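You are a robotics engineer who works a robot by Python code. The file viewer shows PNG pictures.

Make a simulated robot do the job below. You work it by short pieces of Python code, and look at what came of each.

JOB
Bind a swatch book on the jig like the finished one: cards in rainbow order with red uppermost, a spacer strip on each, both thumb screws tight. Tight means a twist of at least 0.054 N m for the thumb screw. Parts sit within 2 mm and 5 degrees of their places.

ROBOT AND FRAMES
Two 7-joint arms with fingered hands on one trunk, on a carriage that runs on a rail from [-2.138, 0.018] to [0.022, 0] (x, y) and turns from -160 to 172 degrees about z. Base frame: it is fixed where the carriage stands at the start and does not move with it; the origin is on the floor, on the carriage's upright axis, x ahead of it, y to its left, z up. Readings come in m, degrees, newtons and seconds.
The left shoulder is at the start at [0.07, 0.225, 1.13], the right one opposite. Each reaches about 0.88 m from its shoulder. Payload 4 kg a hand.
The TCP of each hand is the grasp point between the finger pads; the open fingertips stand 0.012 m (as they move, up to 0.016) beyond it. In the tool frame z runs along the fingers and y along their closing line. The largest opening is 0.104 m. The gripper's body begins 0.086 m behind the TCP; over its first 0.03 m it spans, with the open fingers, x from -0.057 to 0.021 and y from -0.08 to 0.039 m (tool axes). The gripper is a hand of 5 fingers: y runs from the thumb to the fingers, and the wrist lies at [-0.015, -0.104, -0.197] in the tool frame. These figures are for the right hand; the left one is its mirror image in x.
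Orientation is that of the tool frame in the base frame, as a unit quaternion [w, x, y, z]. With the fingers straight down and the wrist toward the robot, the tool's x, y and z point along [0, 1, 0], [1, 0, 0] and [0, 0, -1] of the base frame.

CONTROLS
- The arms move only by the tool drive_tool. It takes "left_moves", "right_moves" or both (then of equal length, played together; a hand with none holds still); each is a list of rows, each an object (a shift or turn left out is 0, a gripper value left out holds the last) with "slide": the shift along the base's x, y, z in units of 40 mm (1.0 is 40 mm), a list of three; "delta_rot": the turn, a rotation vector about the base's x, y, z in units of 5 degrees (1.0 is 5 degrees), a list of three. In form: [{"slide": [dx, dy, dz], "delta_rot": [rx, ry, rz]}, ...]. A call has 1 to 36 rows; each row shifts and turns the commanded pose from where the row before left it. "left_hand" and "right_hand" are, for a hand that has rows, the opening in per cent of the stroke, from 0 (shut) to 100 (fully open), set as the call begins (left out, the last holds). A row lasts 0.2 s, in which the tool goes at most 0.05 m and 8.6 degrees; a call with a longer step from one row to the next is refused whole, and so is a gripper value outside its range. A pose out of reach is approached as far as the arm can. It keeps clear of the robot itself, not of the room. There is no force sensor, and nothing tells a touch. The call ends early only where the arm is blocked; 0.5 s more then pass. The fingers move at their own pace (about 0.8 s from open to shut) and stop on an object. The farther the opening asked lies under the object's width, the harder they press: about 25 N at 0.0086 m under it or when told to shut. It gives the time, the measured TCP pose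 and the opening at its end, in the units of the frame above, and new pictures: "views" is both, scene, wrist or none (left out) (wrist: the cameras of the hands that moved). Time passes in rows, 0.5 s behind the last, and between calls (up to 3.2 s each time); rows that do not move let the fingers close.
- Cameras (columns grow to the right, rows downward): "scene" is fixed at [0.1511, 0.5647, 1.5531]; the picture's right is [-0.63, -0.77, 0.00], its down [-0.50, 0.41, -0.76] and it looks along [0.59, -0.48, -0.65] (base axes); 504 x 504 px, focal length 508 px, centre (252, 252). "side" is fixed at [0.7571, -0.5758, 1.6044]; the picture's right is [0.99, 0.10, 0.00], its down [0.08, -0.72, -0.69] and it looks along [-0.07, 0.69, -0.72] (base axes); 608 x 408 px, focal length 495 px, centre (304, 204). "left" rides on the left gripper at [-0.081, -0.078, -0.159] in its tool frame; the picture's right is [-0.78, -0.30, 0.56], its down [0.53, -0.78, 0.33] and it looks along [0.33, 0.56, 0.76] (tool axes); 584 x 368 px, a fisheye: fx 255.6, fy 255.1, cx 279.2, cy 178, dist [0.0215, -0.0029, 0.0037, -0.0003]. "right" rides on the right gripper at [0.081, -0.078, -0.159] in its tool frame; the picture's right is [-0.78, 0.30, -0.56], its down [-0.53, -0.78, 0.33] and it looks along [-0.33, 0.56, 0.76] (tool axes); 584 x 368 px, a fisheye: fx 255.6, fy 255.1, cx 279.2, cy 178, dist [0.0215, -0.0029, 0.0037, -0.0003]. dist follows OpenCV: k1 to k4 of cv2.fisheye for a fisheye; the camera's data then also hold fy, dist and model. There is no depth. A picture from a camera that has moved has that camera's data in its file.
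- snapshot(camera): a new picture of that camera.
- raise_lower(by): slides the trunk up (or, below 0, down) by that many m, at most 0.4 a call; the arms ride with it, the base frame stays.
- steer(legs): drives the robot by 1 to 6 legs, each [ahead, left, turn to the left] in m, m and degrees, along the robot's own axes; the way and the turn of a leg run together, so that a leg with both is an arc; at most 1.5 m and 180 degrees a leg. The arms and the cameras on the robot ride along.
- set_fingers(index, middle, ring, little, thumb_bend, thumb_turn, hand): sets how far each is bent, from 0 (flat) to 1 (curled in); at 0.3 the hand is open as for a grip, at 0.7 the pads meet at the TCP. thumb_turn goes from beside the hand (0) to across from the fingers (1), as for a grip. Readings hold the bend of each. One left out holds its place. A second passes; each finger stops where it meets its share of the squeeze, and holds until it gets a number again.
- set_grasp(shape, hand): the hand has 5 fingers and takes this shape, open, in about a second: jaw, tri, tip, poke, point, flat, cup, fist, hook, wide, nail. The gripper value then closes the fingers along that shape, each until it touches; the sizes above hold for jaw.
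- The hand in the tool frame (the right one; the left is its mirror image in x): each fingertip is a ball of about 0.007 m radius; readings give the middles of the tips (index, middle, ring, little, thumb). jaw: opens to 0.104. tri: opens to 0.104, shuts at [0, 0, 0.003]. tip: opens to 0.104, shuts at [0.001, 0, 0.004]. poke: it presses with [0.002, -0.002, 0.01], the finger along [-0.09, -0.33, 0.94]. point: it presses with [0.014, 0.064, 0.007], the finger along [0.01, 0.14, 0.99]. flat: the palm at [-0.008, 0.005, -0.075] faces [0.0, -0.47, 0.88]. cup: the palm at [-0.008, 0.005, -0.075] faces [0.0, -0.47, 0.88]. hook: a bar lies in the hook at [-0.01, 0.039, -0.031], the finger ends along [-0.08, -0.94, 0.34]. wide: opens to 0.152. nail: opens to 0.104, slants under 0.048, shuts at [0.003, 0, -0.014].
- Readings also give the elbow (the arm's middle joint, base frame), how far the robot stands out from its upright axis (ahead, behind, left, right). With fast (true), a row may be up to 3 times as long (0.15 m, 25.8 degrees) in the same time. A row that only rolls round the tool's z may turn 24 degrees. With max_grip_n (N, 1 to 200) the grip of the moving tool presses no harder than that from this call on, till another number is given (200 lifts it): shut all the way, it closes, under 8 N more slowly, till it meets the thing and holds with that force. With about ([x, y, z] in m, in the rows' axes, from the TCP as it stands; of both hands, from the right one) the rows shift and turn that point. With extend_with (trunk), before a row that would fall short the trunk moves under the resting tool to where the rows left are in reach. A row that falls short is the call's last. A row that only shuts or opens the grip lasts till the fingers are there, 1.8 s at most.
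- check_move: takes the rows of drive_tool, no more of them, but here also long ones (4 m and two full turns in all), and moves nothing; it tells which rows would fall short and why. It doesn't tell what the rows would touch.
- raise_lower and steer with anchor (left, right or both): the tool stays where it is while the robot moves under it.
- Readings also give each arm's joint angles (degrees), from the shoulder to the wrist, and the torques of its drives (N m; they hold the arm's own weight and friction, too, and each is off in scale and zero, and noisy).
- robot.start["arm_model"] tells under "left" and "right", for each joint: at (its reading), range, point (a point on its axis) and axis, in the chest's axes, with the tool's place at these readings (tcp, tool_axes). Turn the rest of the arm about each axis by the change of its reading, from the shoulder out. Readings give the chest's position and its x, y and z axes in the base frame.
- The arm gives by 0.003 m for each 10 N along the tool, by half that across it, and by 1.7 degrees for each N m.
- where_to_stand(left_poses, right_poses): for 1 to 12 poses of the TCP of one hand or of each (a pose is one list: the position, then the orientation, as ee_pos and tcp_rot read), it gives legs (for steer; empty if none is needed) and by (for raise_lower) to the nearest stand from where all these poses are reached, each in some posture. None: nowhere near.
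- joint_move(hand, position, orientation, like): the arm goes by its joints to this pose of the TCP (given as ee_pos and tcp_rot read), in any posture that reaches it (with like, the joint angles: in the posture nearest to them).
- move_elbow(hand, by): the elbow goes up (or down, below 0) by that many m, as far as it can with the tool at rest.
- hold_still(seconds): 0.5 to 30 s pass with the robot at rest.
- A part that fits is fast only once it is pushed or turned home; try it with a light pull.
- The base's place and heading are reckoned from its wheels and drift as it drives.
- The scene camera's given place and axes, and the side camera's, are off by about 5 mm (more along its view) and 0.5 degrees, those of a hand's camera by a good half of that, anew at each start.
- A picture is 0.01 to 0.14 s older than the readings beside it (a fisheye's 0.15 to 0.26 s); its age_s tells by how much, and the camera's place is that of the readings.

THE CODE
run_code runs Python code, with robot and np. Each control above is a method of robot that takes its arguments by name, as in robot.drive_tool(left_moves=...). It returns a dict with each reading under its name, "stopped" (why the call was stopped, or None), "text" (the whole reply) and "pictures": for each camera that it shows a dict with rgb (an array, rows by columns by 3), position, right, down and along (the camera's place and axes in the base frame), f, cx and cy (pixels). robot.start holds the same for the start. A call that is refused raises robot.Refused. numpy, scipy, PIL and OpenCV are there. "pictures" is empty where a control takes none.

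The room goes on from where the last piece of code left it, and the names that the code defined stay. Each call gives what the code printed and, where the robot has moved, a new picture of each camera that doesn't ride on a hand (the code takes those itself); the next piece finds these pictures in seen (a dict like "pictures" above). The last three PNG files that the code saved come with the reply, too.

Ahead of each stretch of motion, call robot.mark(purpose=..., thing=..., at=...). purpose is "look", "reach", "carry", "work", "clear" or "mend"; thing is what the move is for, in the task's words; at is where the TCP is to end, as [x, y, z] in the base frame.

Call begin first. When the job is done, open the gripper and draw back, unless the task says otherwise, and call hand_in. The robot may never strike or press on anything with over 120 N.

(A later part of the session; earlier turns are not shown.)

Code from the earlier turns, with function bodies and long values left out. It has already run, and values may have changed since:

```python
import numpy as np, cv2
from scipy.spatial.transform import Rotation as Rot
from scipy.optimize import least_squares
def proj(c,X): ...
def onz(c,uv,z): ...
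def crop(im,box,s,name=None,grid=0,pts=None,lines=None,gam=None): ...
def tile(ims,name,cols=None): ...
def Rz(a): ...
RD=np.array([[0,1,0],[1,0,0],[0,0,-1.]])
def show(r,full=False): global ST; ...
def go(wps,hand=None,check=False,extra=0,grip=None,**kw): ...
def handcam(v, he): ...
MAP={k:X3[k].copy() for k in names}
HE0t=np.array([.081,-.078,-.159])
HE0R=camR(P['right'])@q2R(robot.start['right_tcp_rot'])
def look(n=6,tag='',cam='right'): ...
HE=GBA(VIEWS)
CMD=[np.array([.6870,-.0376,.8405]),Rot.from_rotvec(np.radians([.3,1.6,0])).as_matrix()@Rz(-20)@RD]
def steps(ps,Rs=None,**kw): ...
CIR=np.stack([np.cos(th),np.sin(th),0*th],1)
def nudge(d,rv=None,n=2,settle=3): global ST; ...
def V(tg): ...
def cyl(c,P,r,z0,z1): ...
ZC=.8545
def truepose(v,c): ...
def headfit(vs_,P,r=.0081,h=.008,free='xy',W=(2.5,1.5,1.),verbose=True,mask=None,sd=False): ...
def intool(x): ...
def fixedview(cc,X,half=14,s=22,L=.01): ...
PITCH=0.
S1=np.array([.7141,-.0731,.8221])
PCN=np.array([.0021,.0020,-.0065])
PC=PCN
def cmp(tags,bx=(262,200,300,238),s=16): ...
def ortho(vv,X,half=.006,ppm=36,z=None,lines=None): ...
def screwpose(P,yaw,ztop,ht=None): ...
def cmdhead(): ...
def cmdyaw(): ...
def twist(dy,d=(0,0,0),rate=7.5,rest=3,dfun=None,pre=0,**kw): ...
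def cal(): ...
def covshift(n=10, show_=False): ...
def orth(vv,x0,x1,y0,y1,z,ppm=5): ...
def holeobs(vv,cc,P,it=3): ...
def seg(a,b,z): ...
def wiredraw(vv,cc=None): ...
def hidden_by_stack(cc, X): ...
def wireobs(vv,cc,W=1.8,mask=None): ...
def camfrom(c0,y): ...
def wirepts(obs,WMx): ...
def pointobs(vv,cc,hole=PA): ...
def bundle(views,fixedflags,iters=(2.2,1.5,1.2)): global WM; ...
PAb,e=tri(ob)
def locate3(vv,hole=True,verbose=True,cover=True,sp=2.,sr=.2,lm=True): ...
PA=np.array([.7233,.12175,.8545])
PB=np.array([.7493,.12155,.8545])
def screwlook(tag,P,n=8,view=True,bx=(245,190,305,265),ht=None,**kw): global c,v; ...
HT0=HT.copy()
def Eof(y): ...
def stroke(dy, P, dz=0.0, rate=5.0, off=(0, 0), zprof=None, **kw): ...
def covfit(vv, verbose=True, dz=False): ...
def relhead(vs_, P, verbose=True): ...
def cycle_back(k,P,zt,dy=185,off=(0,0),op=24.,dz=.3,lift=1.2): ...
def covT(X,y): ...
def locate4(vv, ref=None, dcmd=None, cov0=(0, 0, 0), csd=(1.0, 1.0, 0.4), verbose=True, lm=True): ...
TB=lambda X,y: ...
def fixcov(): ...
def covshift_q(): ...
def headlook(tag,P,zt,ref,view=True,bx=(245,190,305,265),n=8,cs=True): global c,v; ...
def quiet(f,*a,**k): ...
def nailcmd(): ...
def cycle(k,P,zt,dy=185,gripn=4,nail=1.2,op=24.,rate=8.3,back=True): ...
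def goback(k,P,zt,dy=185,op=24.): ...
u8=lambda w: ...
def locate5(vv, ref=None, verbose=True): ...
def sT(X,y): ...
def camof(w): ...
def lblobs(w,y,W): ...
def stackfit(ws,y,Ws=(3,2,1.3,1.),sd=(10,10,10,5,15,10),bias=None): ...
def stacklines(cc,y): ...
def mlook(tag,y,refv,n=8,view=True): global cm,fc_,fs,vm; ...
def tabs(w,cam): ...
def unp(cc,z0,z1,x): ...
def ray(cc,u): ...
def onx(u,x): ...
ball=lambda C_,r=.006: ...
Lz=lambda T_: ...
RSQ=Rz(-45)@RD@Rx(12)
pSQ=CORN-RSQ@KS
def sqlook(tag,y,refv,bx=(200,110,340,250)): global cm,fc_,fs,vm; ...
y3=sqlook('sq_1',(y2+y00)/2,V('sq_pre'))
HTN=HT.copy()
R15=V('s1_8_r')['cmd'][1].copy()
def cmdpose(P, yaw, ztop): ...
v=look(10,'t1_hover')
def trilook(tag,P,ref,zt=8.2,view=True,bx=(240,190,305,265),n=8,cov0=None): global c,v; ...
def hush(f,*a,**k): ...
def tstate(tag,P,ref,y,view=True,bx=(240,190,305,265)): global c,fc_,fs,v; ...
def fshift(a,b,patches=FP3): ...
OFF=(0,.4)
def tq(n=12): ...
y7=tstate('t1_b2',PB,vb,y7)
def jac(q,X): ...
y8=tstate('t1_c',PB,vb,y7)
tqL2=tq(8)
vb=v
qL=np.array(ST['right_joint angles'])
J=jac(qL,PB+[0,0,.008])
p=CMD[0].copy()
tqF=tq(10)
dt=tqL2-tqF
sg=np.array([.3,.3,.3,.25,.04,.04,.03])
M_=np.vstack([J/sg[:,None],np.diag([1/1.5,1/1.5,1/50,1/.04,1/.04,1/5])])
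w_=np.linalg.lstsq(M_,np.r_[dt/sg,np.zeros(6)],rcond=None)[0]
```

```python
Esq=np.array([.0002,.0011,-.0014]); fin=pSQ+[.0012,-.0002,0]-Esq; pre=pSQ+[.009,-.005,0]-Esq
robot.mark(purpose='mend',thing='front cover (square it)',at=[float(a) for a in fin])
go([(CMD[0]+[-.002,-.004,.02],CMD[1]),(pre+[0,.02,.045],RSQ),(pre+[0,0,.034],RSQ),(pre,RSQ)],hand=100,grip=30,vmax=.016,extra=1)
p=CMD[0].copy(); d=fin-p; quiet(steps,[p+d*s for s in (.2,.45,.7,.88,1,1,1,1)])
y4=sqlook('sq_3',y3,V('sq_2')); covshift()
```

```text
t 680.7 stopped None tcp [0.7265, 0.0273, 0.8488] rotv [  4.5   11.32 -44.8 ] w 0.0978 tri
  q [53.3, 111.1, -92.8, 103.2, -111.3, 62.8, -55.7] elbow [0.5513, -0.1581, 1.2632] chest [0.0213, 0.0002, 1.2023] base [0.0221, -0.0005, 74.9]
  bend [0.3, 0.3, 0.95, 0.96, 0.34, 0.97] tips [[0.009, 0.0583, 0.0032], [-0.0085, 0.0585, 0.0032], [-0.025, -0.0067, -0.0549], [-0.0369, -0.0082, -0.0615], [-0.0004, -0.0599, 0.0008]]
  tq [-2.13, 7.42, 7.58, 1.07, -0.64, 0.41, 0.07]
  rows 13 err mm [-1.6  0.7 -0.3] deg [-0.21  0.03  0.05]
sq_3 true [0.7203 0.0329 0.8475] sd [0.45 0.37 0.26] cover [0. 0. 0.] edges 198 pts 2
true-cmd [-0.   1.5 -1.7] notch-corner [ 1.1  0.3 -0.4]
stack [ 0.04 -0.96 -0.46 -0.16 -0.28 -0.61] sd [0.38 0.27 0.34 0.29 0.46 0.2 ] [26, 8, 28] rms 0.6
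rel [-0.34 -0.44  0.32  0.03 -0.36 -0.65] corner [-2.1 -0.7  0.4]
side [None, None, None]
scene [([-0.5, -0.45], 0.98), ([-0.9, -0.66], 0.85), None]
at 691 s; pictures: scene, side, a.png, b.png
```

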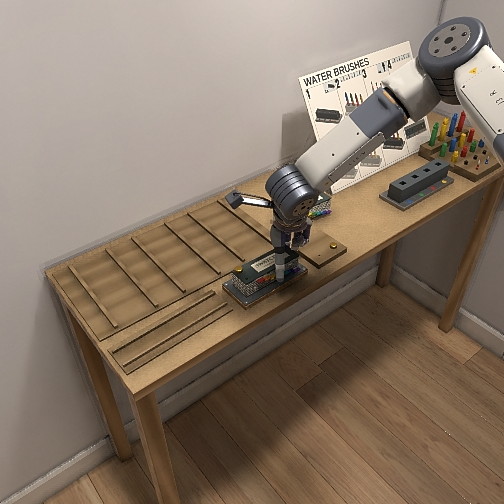

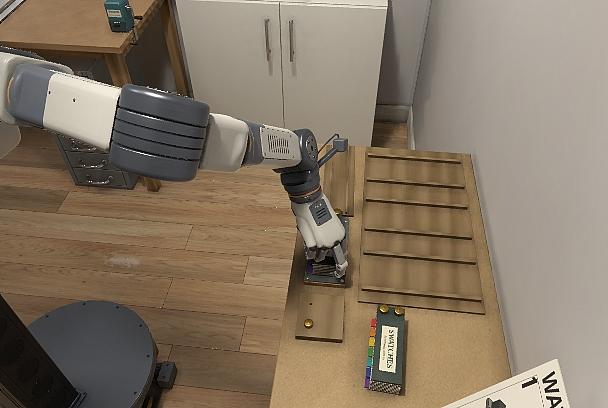

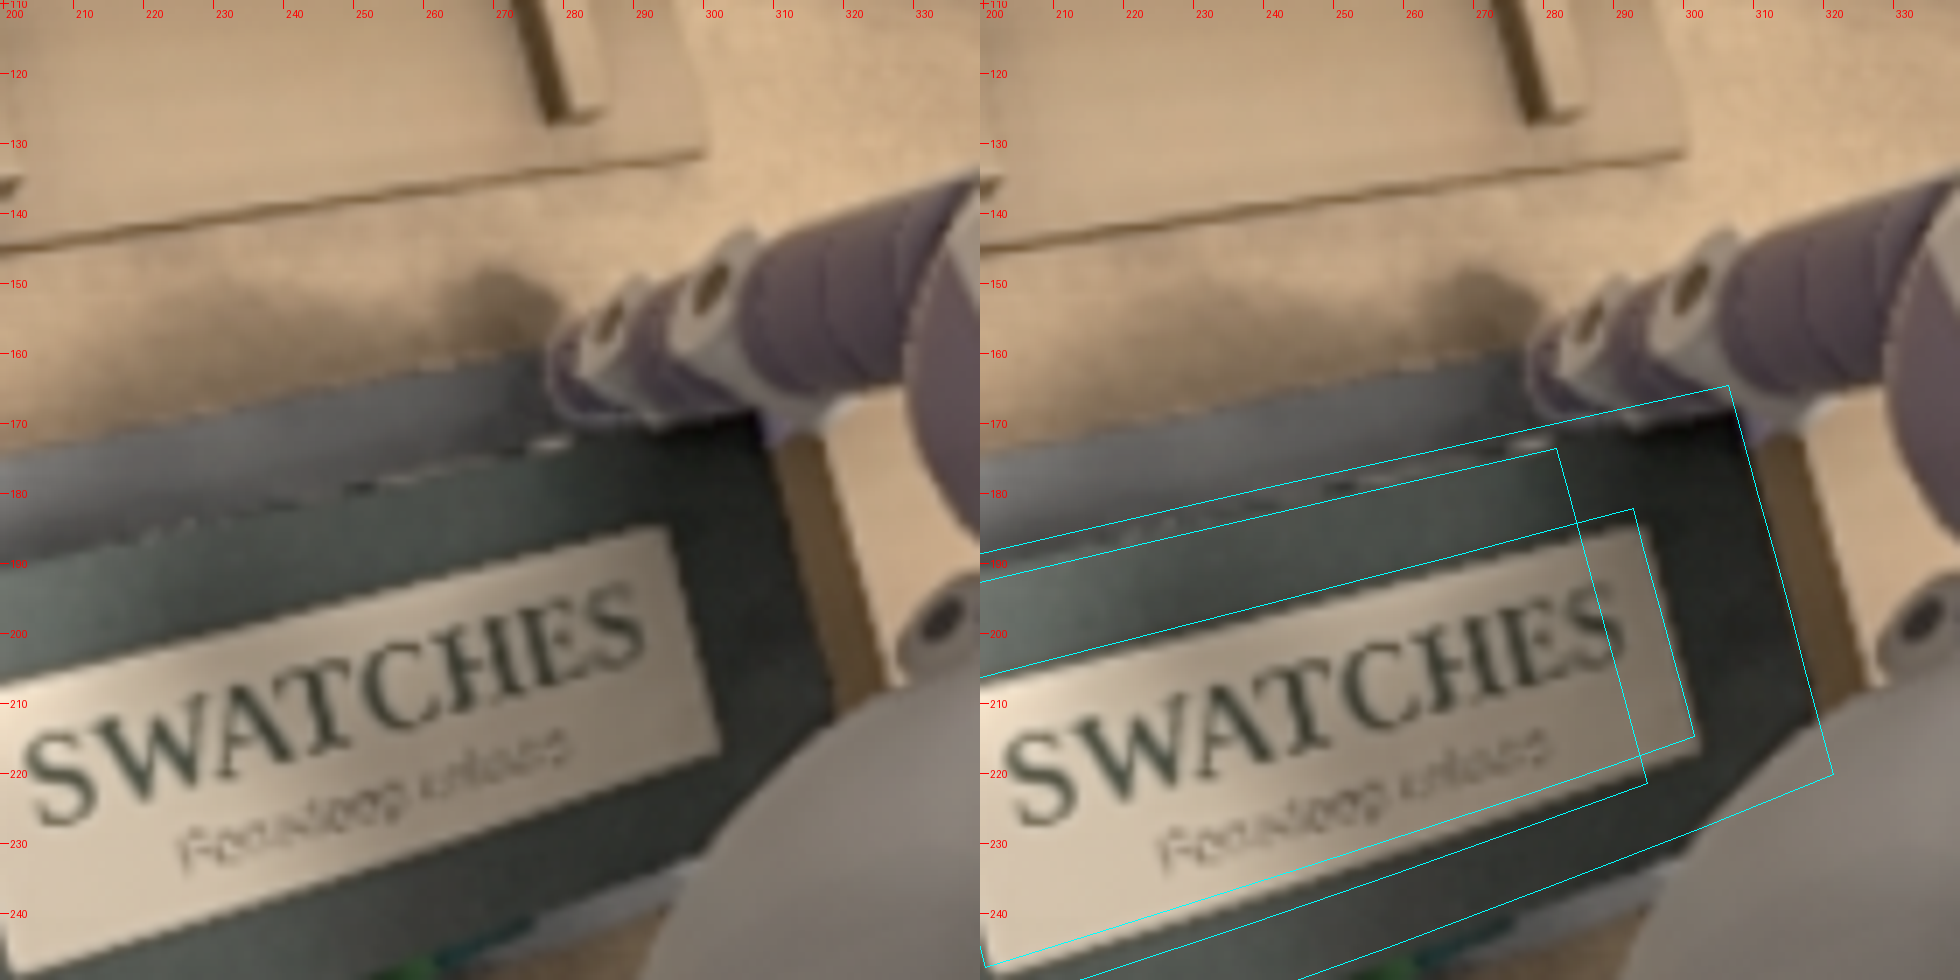

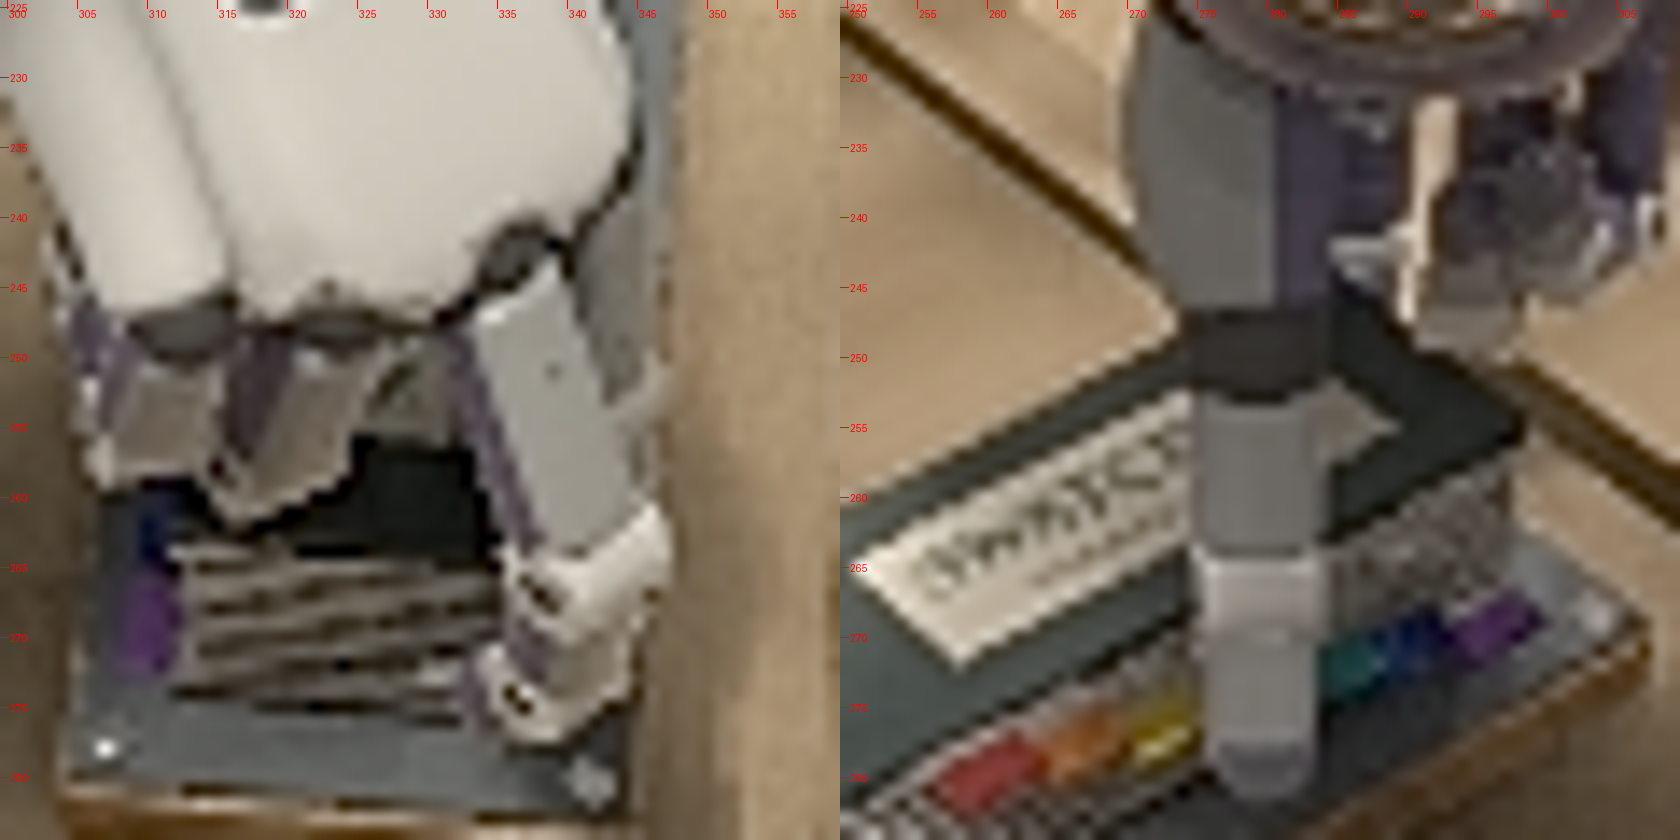

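```python
HT=HTN.copy(); YP=-42.
S2=np.array([.715,-.117,.8217]); Rp2=Rz(YP-15.1)@R15
Eb=np.array([.0008,.0018,-.001]); hov=S2-Rp2@HTN+[0,0,.0145]-Eb; print(hov)
robot.mark(purpose='clear',thing='squared stack',at=[float(a) for a in CMD[0]+[.006,-.012,.034]])
go([(CMD[0]+[.004,-.005,.004],RSQ),(CMD[0]+[.005,-.02,.034],RSQ)],vmax=.02)
robot.mark(purpose='reach',thing='second thumb screw',at=[float(a) for a in hov-[0,0,.0145]])
r=robot.set_grasp(shape='nail',hand='right'); hush(show,r)
go([(hov+[0,.015,.05],Rp2),(hov+[0,0,.025],Rp2),(hov,Rp2)],hand=26,grip=30,vmax=.018,extra=4)
v=look(10,'s2_hover'); v['cmd']=(CMD[0].copy(),CMD[1].copy()); c=locate5(v); print(v['res'],'true-cmd',((v['ptrue']-CMD[0])*1e3).round(1))
x=headfit([v],S2,r=.008,h=.0078,free='xy',W=(4,3,2,1.2,1)); t=v['Rtrue'].T@(x[:3]-v['ptrue']); print('in tool',(t*1e3).round(2))
tile([crop(u8(v),(120,100,400,368),3,grid=20,gam=.7,lines=wiredraw(v)),crop(u8(v),(240,185,305,268),11,grid=5,gam=.65,lines=cyl(c,x,.008,x[2]-.0078,x[2]))],'a.png')
```

```text
[ 0.71131268 -0.12041699  0.82185428]
t 692.3 stopped None tcp [0.725, 0.0129, 0.8832] rotv [  4.5   11.32 -44.8 ] w 0.0978 tri
  q [55.1, 116.4, -90.6, 106.1, -109.5, 65.6, -59.6] elbow [0.5297, -0.181, 1.2793] chest [0.0212, 0.0004, 1.2025] base [0.0221, -0.0005, 74.9]
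  bend [0.3, 0.3, 0.95, 0.96, 0.34, 0.97] tips [[0.009, 0.0583, 0.0032], [-0.0076, 0.0599, 0.0036], [-0.025, -0.0067, -0.0549], [-0.0359, -0.0079, -0.0616], [-0.0004, -0.0599, 0.0008]]
  tq [-2.59, 6.84, 8.07, 0.54, -0.52, 0.46, -0.07]
  rows 5 err mm [-0.3  1.5  0.1] deg [-0.21  0.03  0.05]
t 696.7 stopped None tcp [0.7095, -0.1218, 0.8227] rotv [  0.17   0.   -41.84] w 0.0282 nail
  q [53.4, 119.5, -114.3, 108.4, -137.0, 50.9, -41.3] elbow [0.5165, -0.1946, 1.2922] chest [0.021, 0.0002, 1.2097] base [0.0221, -0.0005, 74.9]
  bend [0.71, 0.93, 0.95, 0.96, 0.5, 1.0] tips [[0.0024, 0.0205, -0.0137], [-0.0087, -0.0043, -0.0467], [-0.025, -0.0067, -0.0549], [-0.0362, -0.0078, -0.0609], [0.0035, -0.0213, -0.0149]]
  tq [-5.68, 7.1, 5.9, 0.82, -0.52, 0.65, -0.07]
  rows 16 err mm [-1.8 -1.4  0.8] deg [ 0.33 -0.04  0.14]
s2_hover true [ 0.7131 -0.1197  0.8269] sd [0.66 1.77 0.53] cover [0. 0. 0.] edges 53 pts 1
{'r6E': -0.39, 'r5R': 0.25, 'r5E': 0.07, 'jN': 0.21, 'r6R': -0.17} true-cmd [1.8 0.7 5.1]
head [ 713.26 -117.75  821.7     8.      7.8 ] n [5] rms 0.36
in tool [ 1.69 -1.31  5.18]
at 697 s; pictures: scene, side, a.png
```

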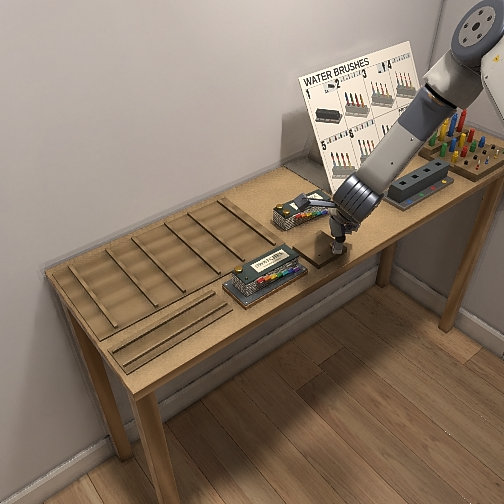

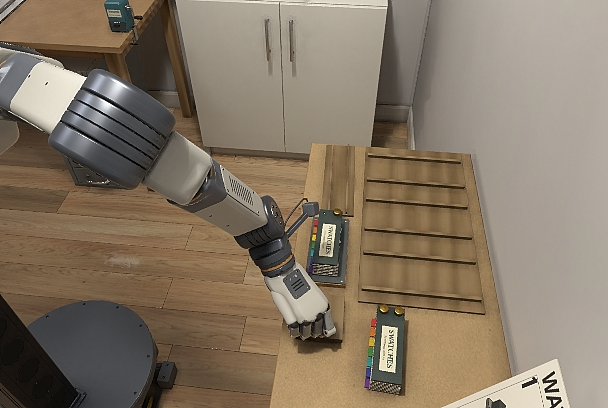

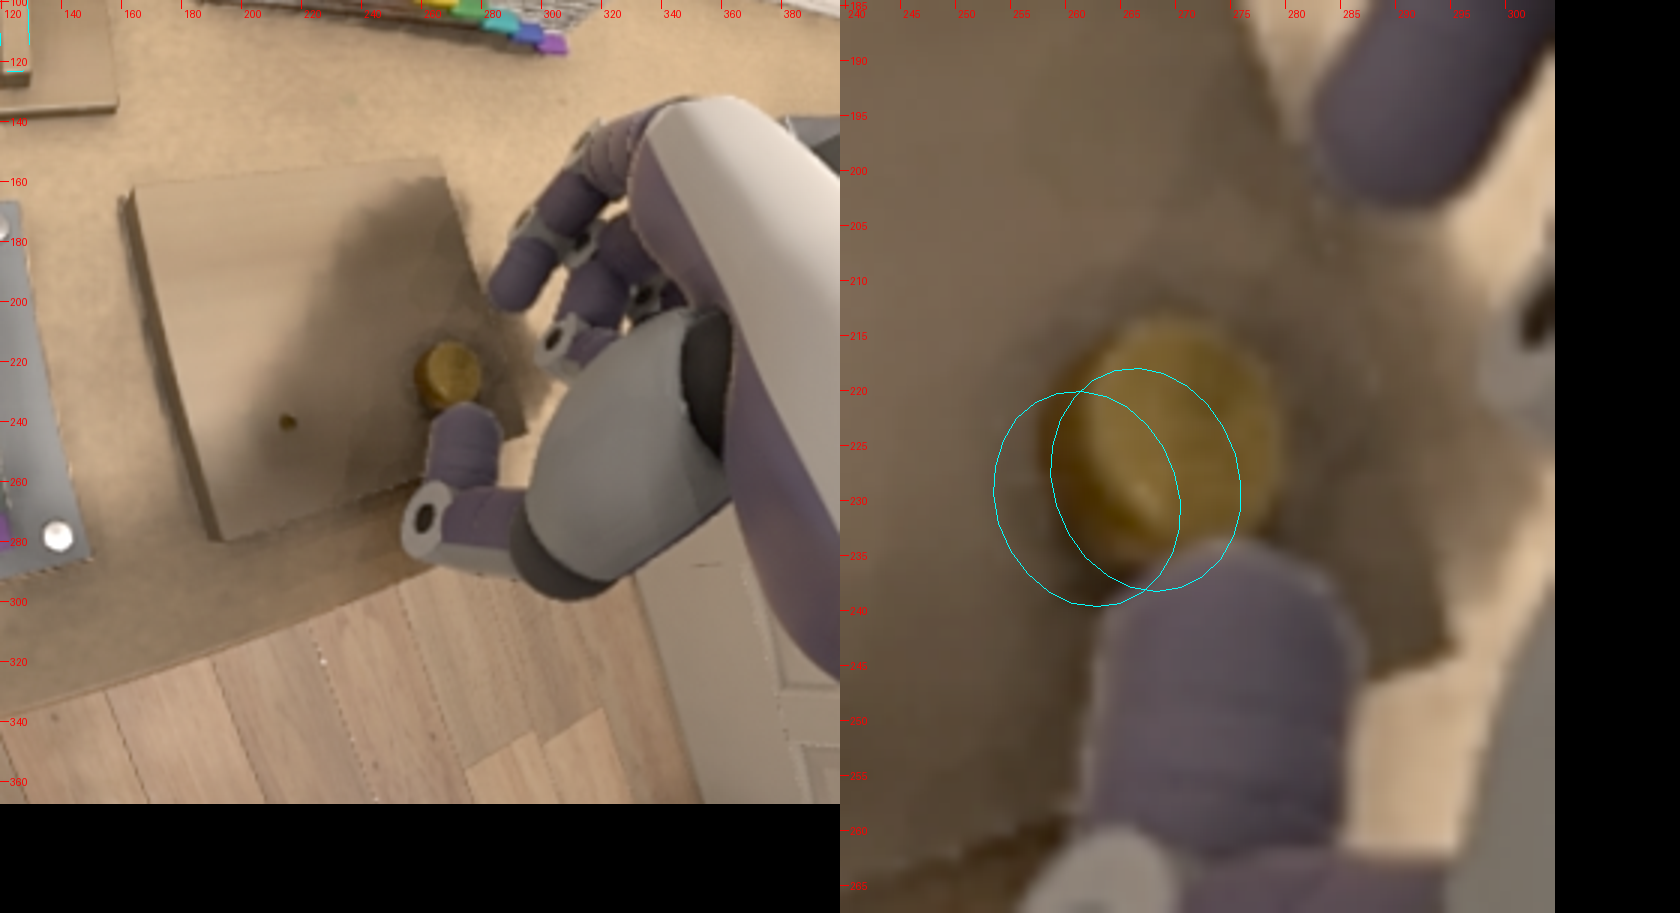

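```python
def blob(w,u,r=6,dark=True):
    g=w['f32'].mean(2); 
    for _ in range(3):
        x0,y0=np.round(u).astype(int); yy,xx=np.mgrid[y0-r:y0+r+1,x0-r:x0+r+1]; a=g[yy,xx]; ring=np.hypot(xx-u[0],yy-u[1]); bg=np.median(a[(ring>r-1.2)&(ring<=r)])
        wt=np.clip((bg-a) if dark else (a-bg),0,None)*(ring<r-1); wt=np.clip(wt-.3*wt.max(),0,.4*wt.max()); u=np.array([(wt*xx).sum(),(wt*yy).sum()])/wt.sum()
    return u
w=V('s1n_up'); uh=proj(w['pnp'],np.array([[.7141,-.0731,.8134]]))[0]; print('hole in s1n_up',uh)
Xs=[]
for t_ in ('s1n_hover','s1n_down','s1n_grip','s1n_up','s1_hover3'):
    w=V(t_); print(t_,proj(w['pnp'],S2[None]).round(1))
def camfor(vv,p,R):
    cc=dict(handcam(vv,HE)); Rc=HE0R@Rot.from_rotvec(HE[3:]).as_matrix().T; cc['R']=(R@Rc.T).T; cc['t']=p+R@(HE0t+HE[:3]); return cc
c0=camfor(v,CMD[0]+Eb,CMD[1]); obs=[(np.array([.7141,-.0731,.8134]),blob(v,np.array([215.5,240.]),6)),(MAP['j4'],blob(v,np.array([139,278.]),9,False)),(MAP['j3'],blob(v,np.array([120,175.]),7,False))]
for X_,u in obs: print(proj(c0,np.array(X_)[None]).round(1),u.round(2))
f=lambda y:np.concatenate([(proj(camfrom(c0,y),np.array(X_)[None])[0]-u)/.3 for X_,u in obs]+[y/([2]*3+[.2]*3)])
o=least_squares(f,np.zeros(6)); c=camfrom(c0,o.x); truepose(v,c); print(o.x.round(2),o.fun[:6].round(1),'true',v['ptrue'].round(4),'true-cmd',((v['ptrue']-CMD[0])*1e3).round(1))
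X0=onz(c,np.array([270.3,223.3]),.8217); x=headfit([v],X0,r=.008,h=.0078,free='xy'); t=v['Rtrue'].T@(x[:3]-v['ptrue']); print('in tool',(t*1e3).round(2))
w=V('s1n_hover'); xa=headfit([w],np.array([.7141,-.0731,.8217]),r=.008,h=.0078,free='xy'); print('first screw hover, in tool',(w['Rtrue'].T@(xa[:3]-w['ptrue'])*1e3).round(2))
w=V('s1n_down'); xa=headfit([w],np.array([.7141,-.0731,.8217]),r=.008,h=.0078,free='xy'); print('first screw down, in tool',(w['Rtrue'].T@(xa[:3]-w['ptrue'])*1e3).round(2))
tile([crop(u8(v),(240,185,305,268),11,grid=5,gam=.65,lines=cyl(c,x,.008,x[2]-.0078,x[2])),crop(u8(V('s1n_hover')),(240,185,305,268),11,grid=5,gam=.65)],'a.png')
```

```text
hole in s1n_up [238.59007977 233.9015343 ]
s1n_hover [[315.9 241.7]]
s1n_down [[325.9 239. ]]
s1n_grip [[326.1 238.4]]
s1n_up [[280.6 248. ]]
s1_hover3 [[303.8 244.6]]
[[215.2 240.4]] [215.6  240.64]
[[140.5 278.5]] [138.99 278.39]
[[119.2 177.7]] [118.38 177.59]
[-0.25 -1.03 -1.17  0.11 -0.07  0.15] [-2.1 -0.1  1.9  1.3  0.1 -1.3] true [ 0.7124 -0.1193  0.8195] true-cmd [ 1.   1.1 -2.4]
head [ 714.55 -116.75  821.7     8.      7.8 ] n [56] rms 0.36
in tool [ 3.39 -0.09 -2.22]
head [714.4  -73.53 821.7    8.     7.8 ] n [66] rms 0.21
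first screw hover, in tool [ 1.16  2.54 -1.05]
head [714.58 -73.72 821.7    8.     7.8 ] n [58] rms 0.22
first screw down, in tool [  2.2    2.   -14.79]
at 697 s; pictures: a.png
```

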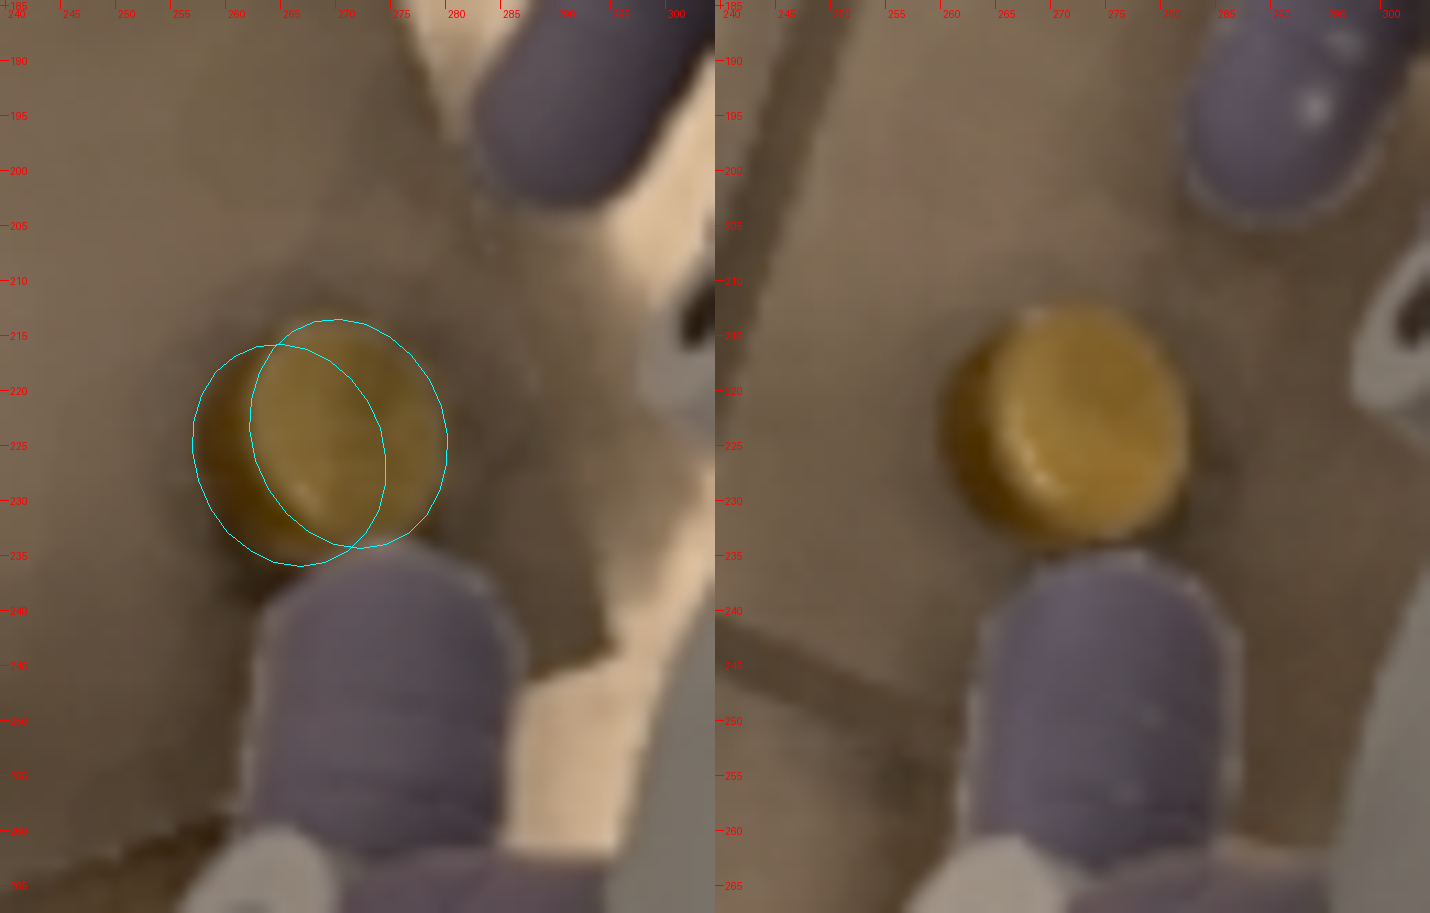

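```python
S2=x[:3].copy(); vs2=v
d=v['Rtrue']@np.array([.0009,-.0015,0])+[0,0,-.0134]; p=CMD[0].copy()
quiet(steps,[p+d*[a,a,s] for a,s in ((.6,.15),(1,.45),(1,.75),(1,.93),(1,1),(1,1),(1,1))])
def blocklook(tag,ht_guess=None):
    global v,c
    v=look(10,tag); v['cmd']=(CMD[0].copy(),CMD[1].copy()); c0=camfor(v,CMD[0]+np.array([.001,.0012,-.0018]),CMD[1]); ob=[]
    for X_,r_,dk in ((np.array([.7144,-.0735,.8134]),6,True),(MAP['j4'],9,False),(MAP['j3'],7,False)):
        ob.append((X_,blob(v,proj(c0,np.array(X_)[None])[0],r_,dk)))
    o=least_squares(lambda y:np.concatenate([(proj(camfrom(c0,y),np.array(X_)[None])[0]-u)/.3 for X_,u in ob]+[y/([2]*3+[.2]*3)]),np.zeros(6)); c=camfrom(c0,o.x); truepose(v,c)
    x=headfit([v],S2 if ht_guess is None else v['ptrue']+v['Rtrue']@ht_guess,r=.008,h=.0078,free='xy',verbose=False); t=v['Rtrue'].T@(x[:3]-v['ptrue']); v['ht']=t
    print(tag,'true',v['ptrue'].round(4),'true-cmd',((v['ptrue']-CMD[0])*1e3).round(1),'head',(x[:3]*1e3).round(1),'in tool',(t*1e3).round(2),'w',ST['right_width'],'tq',ST['right_joint torques']); return x
x=blocklook('s2_down')
tile([crop(u8(v),(250,190,305,255),12,grid=5,gam=.6,lines=cyl(c,x,.008,x[2]-.0078,x[2])),crop(u8(V('s1n_down')),(250,190,305,255),12,grid=5,gam=.6)],'a.png')
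```

```text
s2_down true [ 0.7115 -0.1169  0.8069] true-cmd [ 0.7  1.9 -1.5] head [ 714.6 -117.2  821.7] in tool [  1.8    2.48 -14.77] w 0.0282 tq [-5.38, 7.16, 5.1, 0.39, -0.54, 0.65, 0.02]
at 698 s; pictures: scene, side, a.png
```

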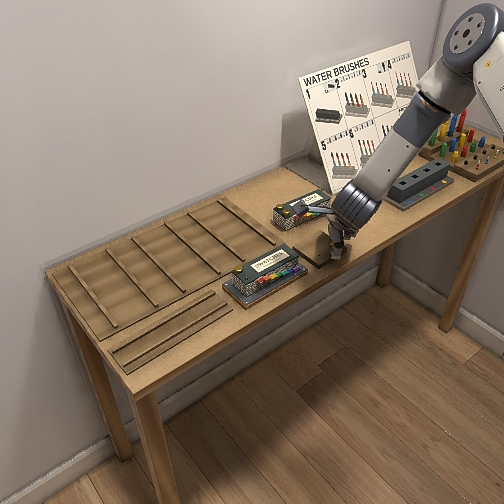

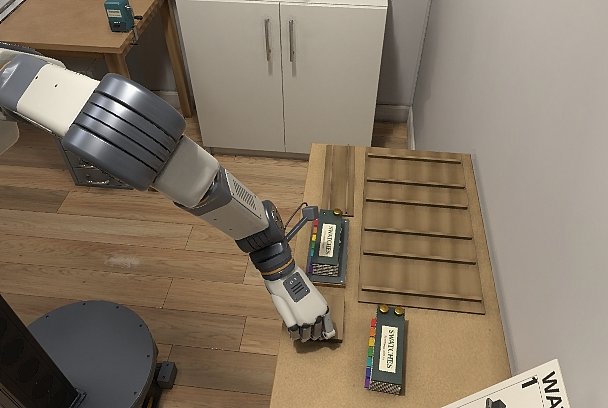

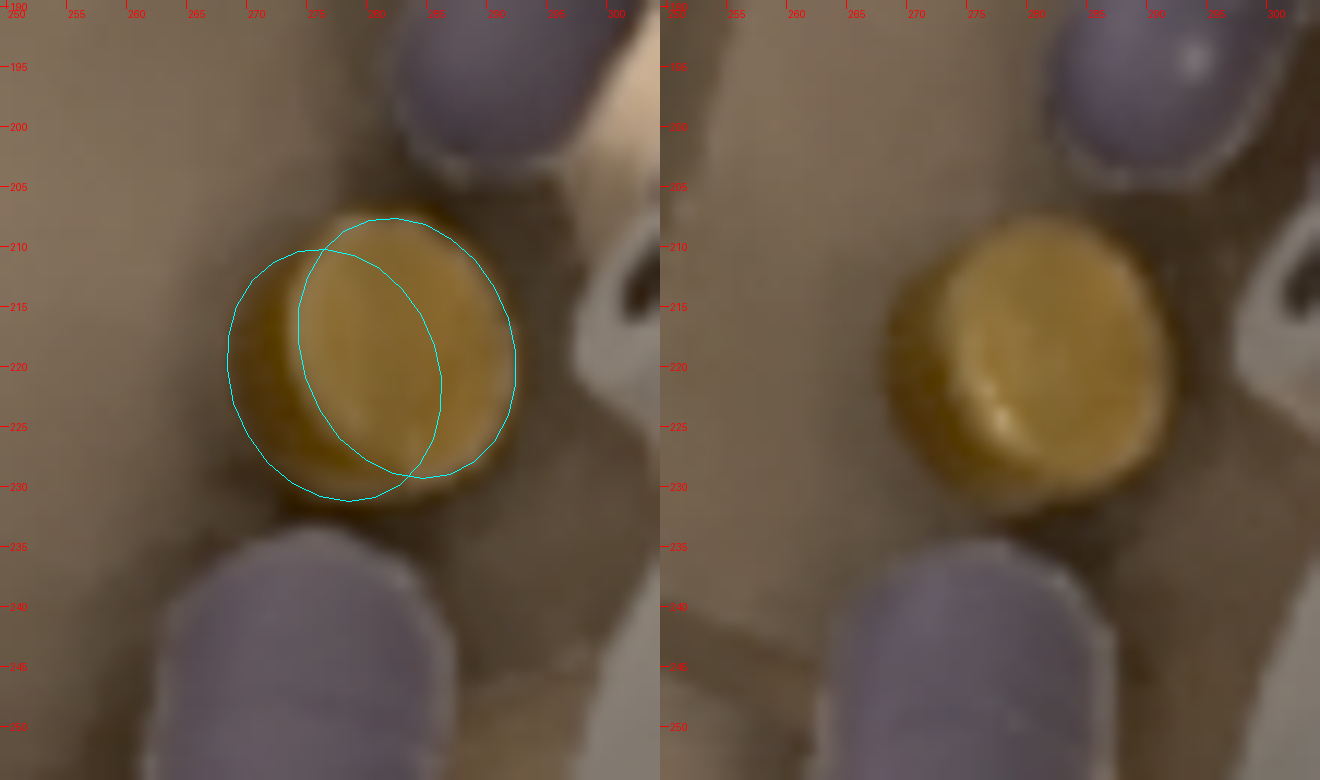

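```python
p=CMD[0]+v['Rtrue']@np.array([-.0005,.0006,0])+[0,0,-.0005]
quiet(steps,[p]*7,right_hand=0.,max_grip_n=5)
x=blocklook('s2_grip'); vg2=v
if ST['right_width']>.008:
    robot.mark(purpose='carry',thing='second thumb screw',at=[float(PA[0]),float(PA[1]),.853])
    p=CMD[0].copy(); quiet(steps,[p+[0,0,z] for z in (.001,.003,.007,.013,.020,.027,.032,.034,.034)])
    x=blocklook('s2_lift',HTN)
tile([crop(u8(w),(250,190,305,255),9,grid=5,gam=.6) for w in (vg2,v,V('s1n_grip'),V('s1n_up'))],'a.png',cols=4)
```

```text
s2_grip true [ 0.7121 -0.1167  0.8074] true-cmd [ 1.2  2.8 -0.6] head [ 713.4 -116.5  821.7] in tool [  0.98   0.81 -14.32] w 0.0111 tq [-5.62, 6.85, 4.95, 0.87, -0.39, 0.64, -0.04]
s2_lift true [ 0.7125 -0.1168  0.838 ] true-cmd [ 1.6  2.8 -4. ] head [ 713.6 -115.1  853.3] in tool [  1.94  -0.17 -15.35] w 0.0111 tq [-6.52, 6.41, 5.82, -0.26, -0.46, 0.54, -0.05]
at 703 s; pictures: scene, side, a.png
```

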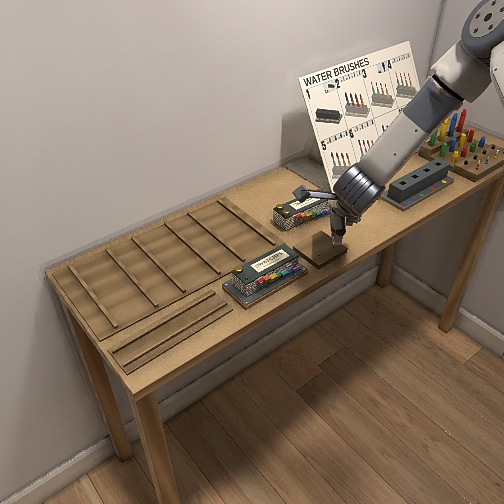

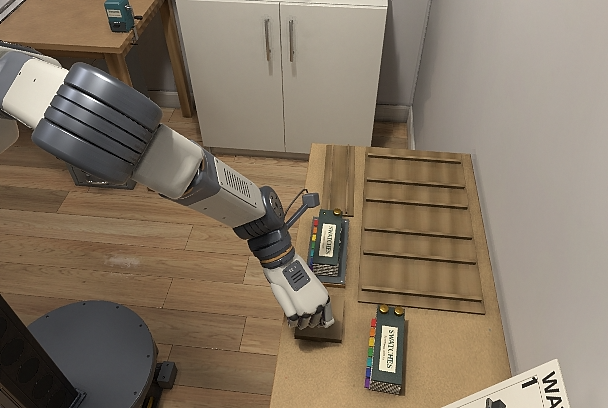

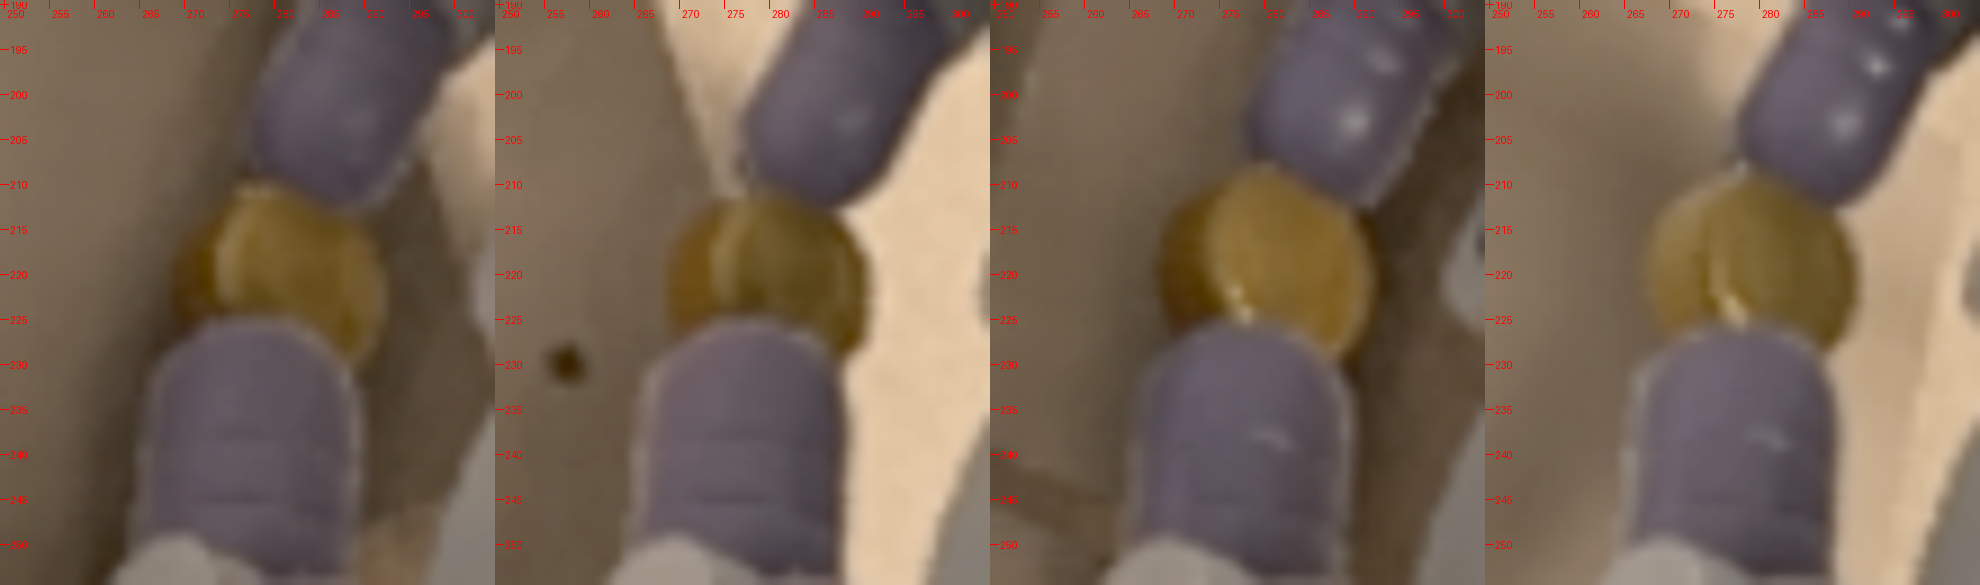

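```python
HT=np.array([.0021,0.,-.01535])
ph,Rh=cmdpose(PA,YP,ZC+.025+.0018); print(ph)
go([(np.array([CMD[0][0],-.10,.872]),Rh),(ph+[0,-.02,.008],Rh),(ph,Rh)],vmax=.022,extra=3)
v=look(30,'s2_over'); v['cmd']=(CMD[0].copy(),CMD[1].copy()); fc=fixcov(); print(fc)
c=locate4(v,ref=V('t1_o'),cov0=np.array([-.5,-.3,-.6]),csd=(.6,.6,.4)); print(v['res'],'E',((v['ptrue']+v['Rtrue']@HT-cmdhead())*1e3).round(1))
x=headfit([v],v['ptrue']+v['Rtrue']@HT,r=.008,h=.0078,free='xy'); t=v['Rtrue'].T@(x[:3]-v['ptrue']); print('in tool',(t*1e3).round(2),'head-PA',((x[:3]-PA)*1e3).round(2))
xb=headfit([v],PB+[0,0,.0082],r=.008,h=.0078,free='xy'); print('B',((xb[:3]-PB)*1e3).round(2))
bx=(235,175,305,250)
tile([crop(u8(v),bx,14,grid=5,gam=.6),crop(u8(v),bx,14,grid=5,gam=.6,lines=cyl(c,x,.008,x[2]-.0078,x[2])+cyl(c,xb,.008,xb[2]-.0078,xb[2])+[proj(c,PA+CIR*.0025)])],'a.png')
```

```text
[0.72171846 0.1181986  0.86596053]
t 706.0 stopped None tcp [0.7201, 0.119, 0.8666] rotv [  0.08   0.08 -41.84] w 0.0111 nail
  q [54.5, 96.6, -84.6, 104.0, -123.2, 84.3, -45.4] elbow [0.582, -0.0981, 1.2261] chest [0.0216, -0.0014, 1.2108] base [0.0221, -0.0005, 74.9]
  bend [0.74, 1.0, 1.0, 1.0, 0.5, 1.0] tips [[0.0041, 0.0124, -0.0127], [-0.0094, -0.0026, -0.0577], [-0.0246, -0.0051, -0.0639], [-0.036, -0.0068, -0.0693], [0.0032, -0.0147, -0.0148]]
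  tq [3.63, 6.94, 8.38, 2.0, -0.75, 0.57, 0.02]
  rows 17 err mm [-1.6  0.8  0.6] deg [0.29 0.06 0.14]
[-0.65 -0.24  0.  ]
s2_over true [0.7206 0.1217 0.8651] sd [0.55 0.41 0.47] cover [-0.41  0.44 -0.81] edges 203 pts 2
{'r5R': -0.09, 'cF': -0.02, 'r5E': 0.2, 'jF': 0.08, 'jN': 0.43, 'r4L': 0.0, 'r4E': -0.13, 'r3R': 0.09, 'r6L': 0.01, 'r6R': 0.04, 'r5L': 0.05, 's1F': 0.1, 'cH': -0.06, 'r3E': 0.0, 's2F': 0.12, 'r4R': -0.15} E [-0.1  1.6 -0.8]
head [722.68 122.15 880.48   8.     7.8 ] n [27] rms 0.29
in tool [  1.76   1.16 -15.36] head-PA [-0.62  0.4  25.98]
head [749.42 120.98 862.7    8.     7.8 ] n [65] rms 0.31
B [ 0.12 -0.57  8.2 ]
at 706 s; pictures: scene, side, a.png
```

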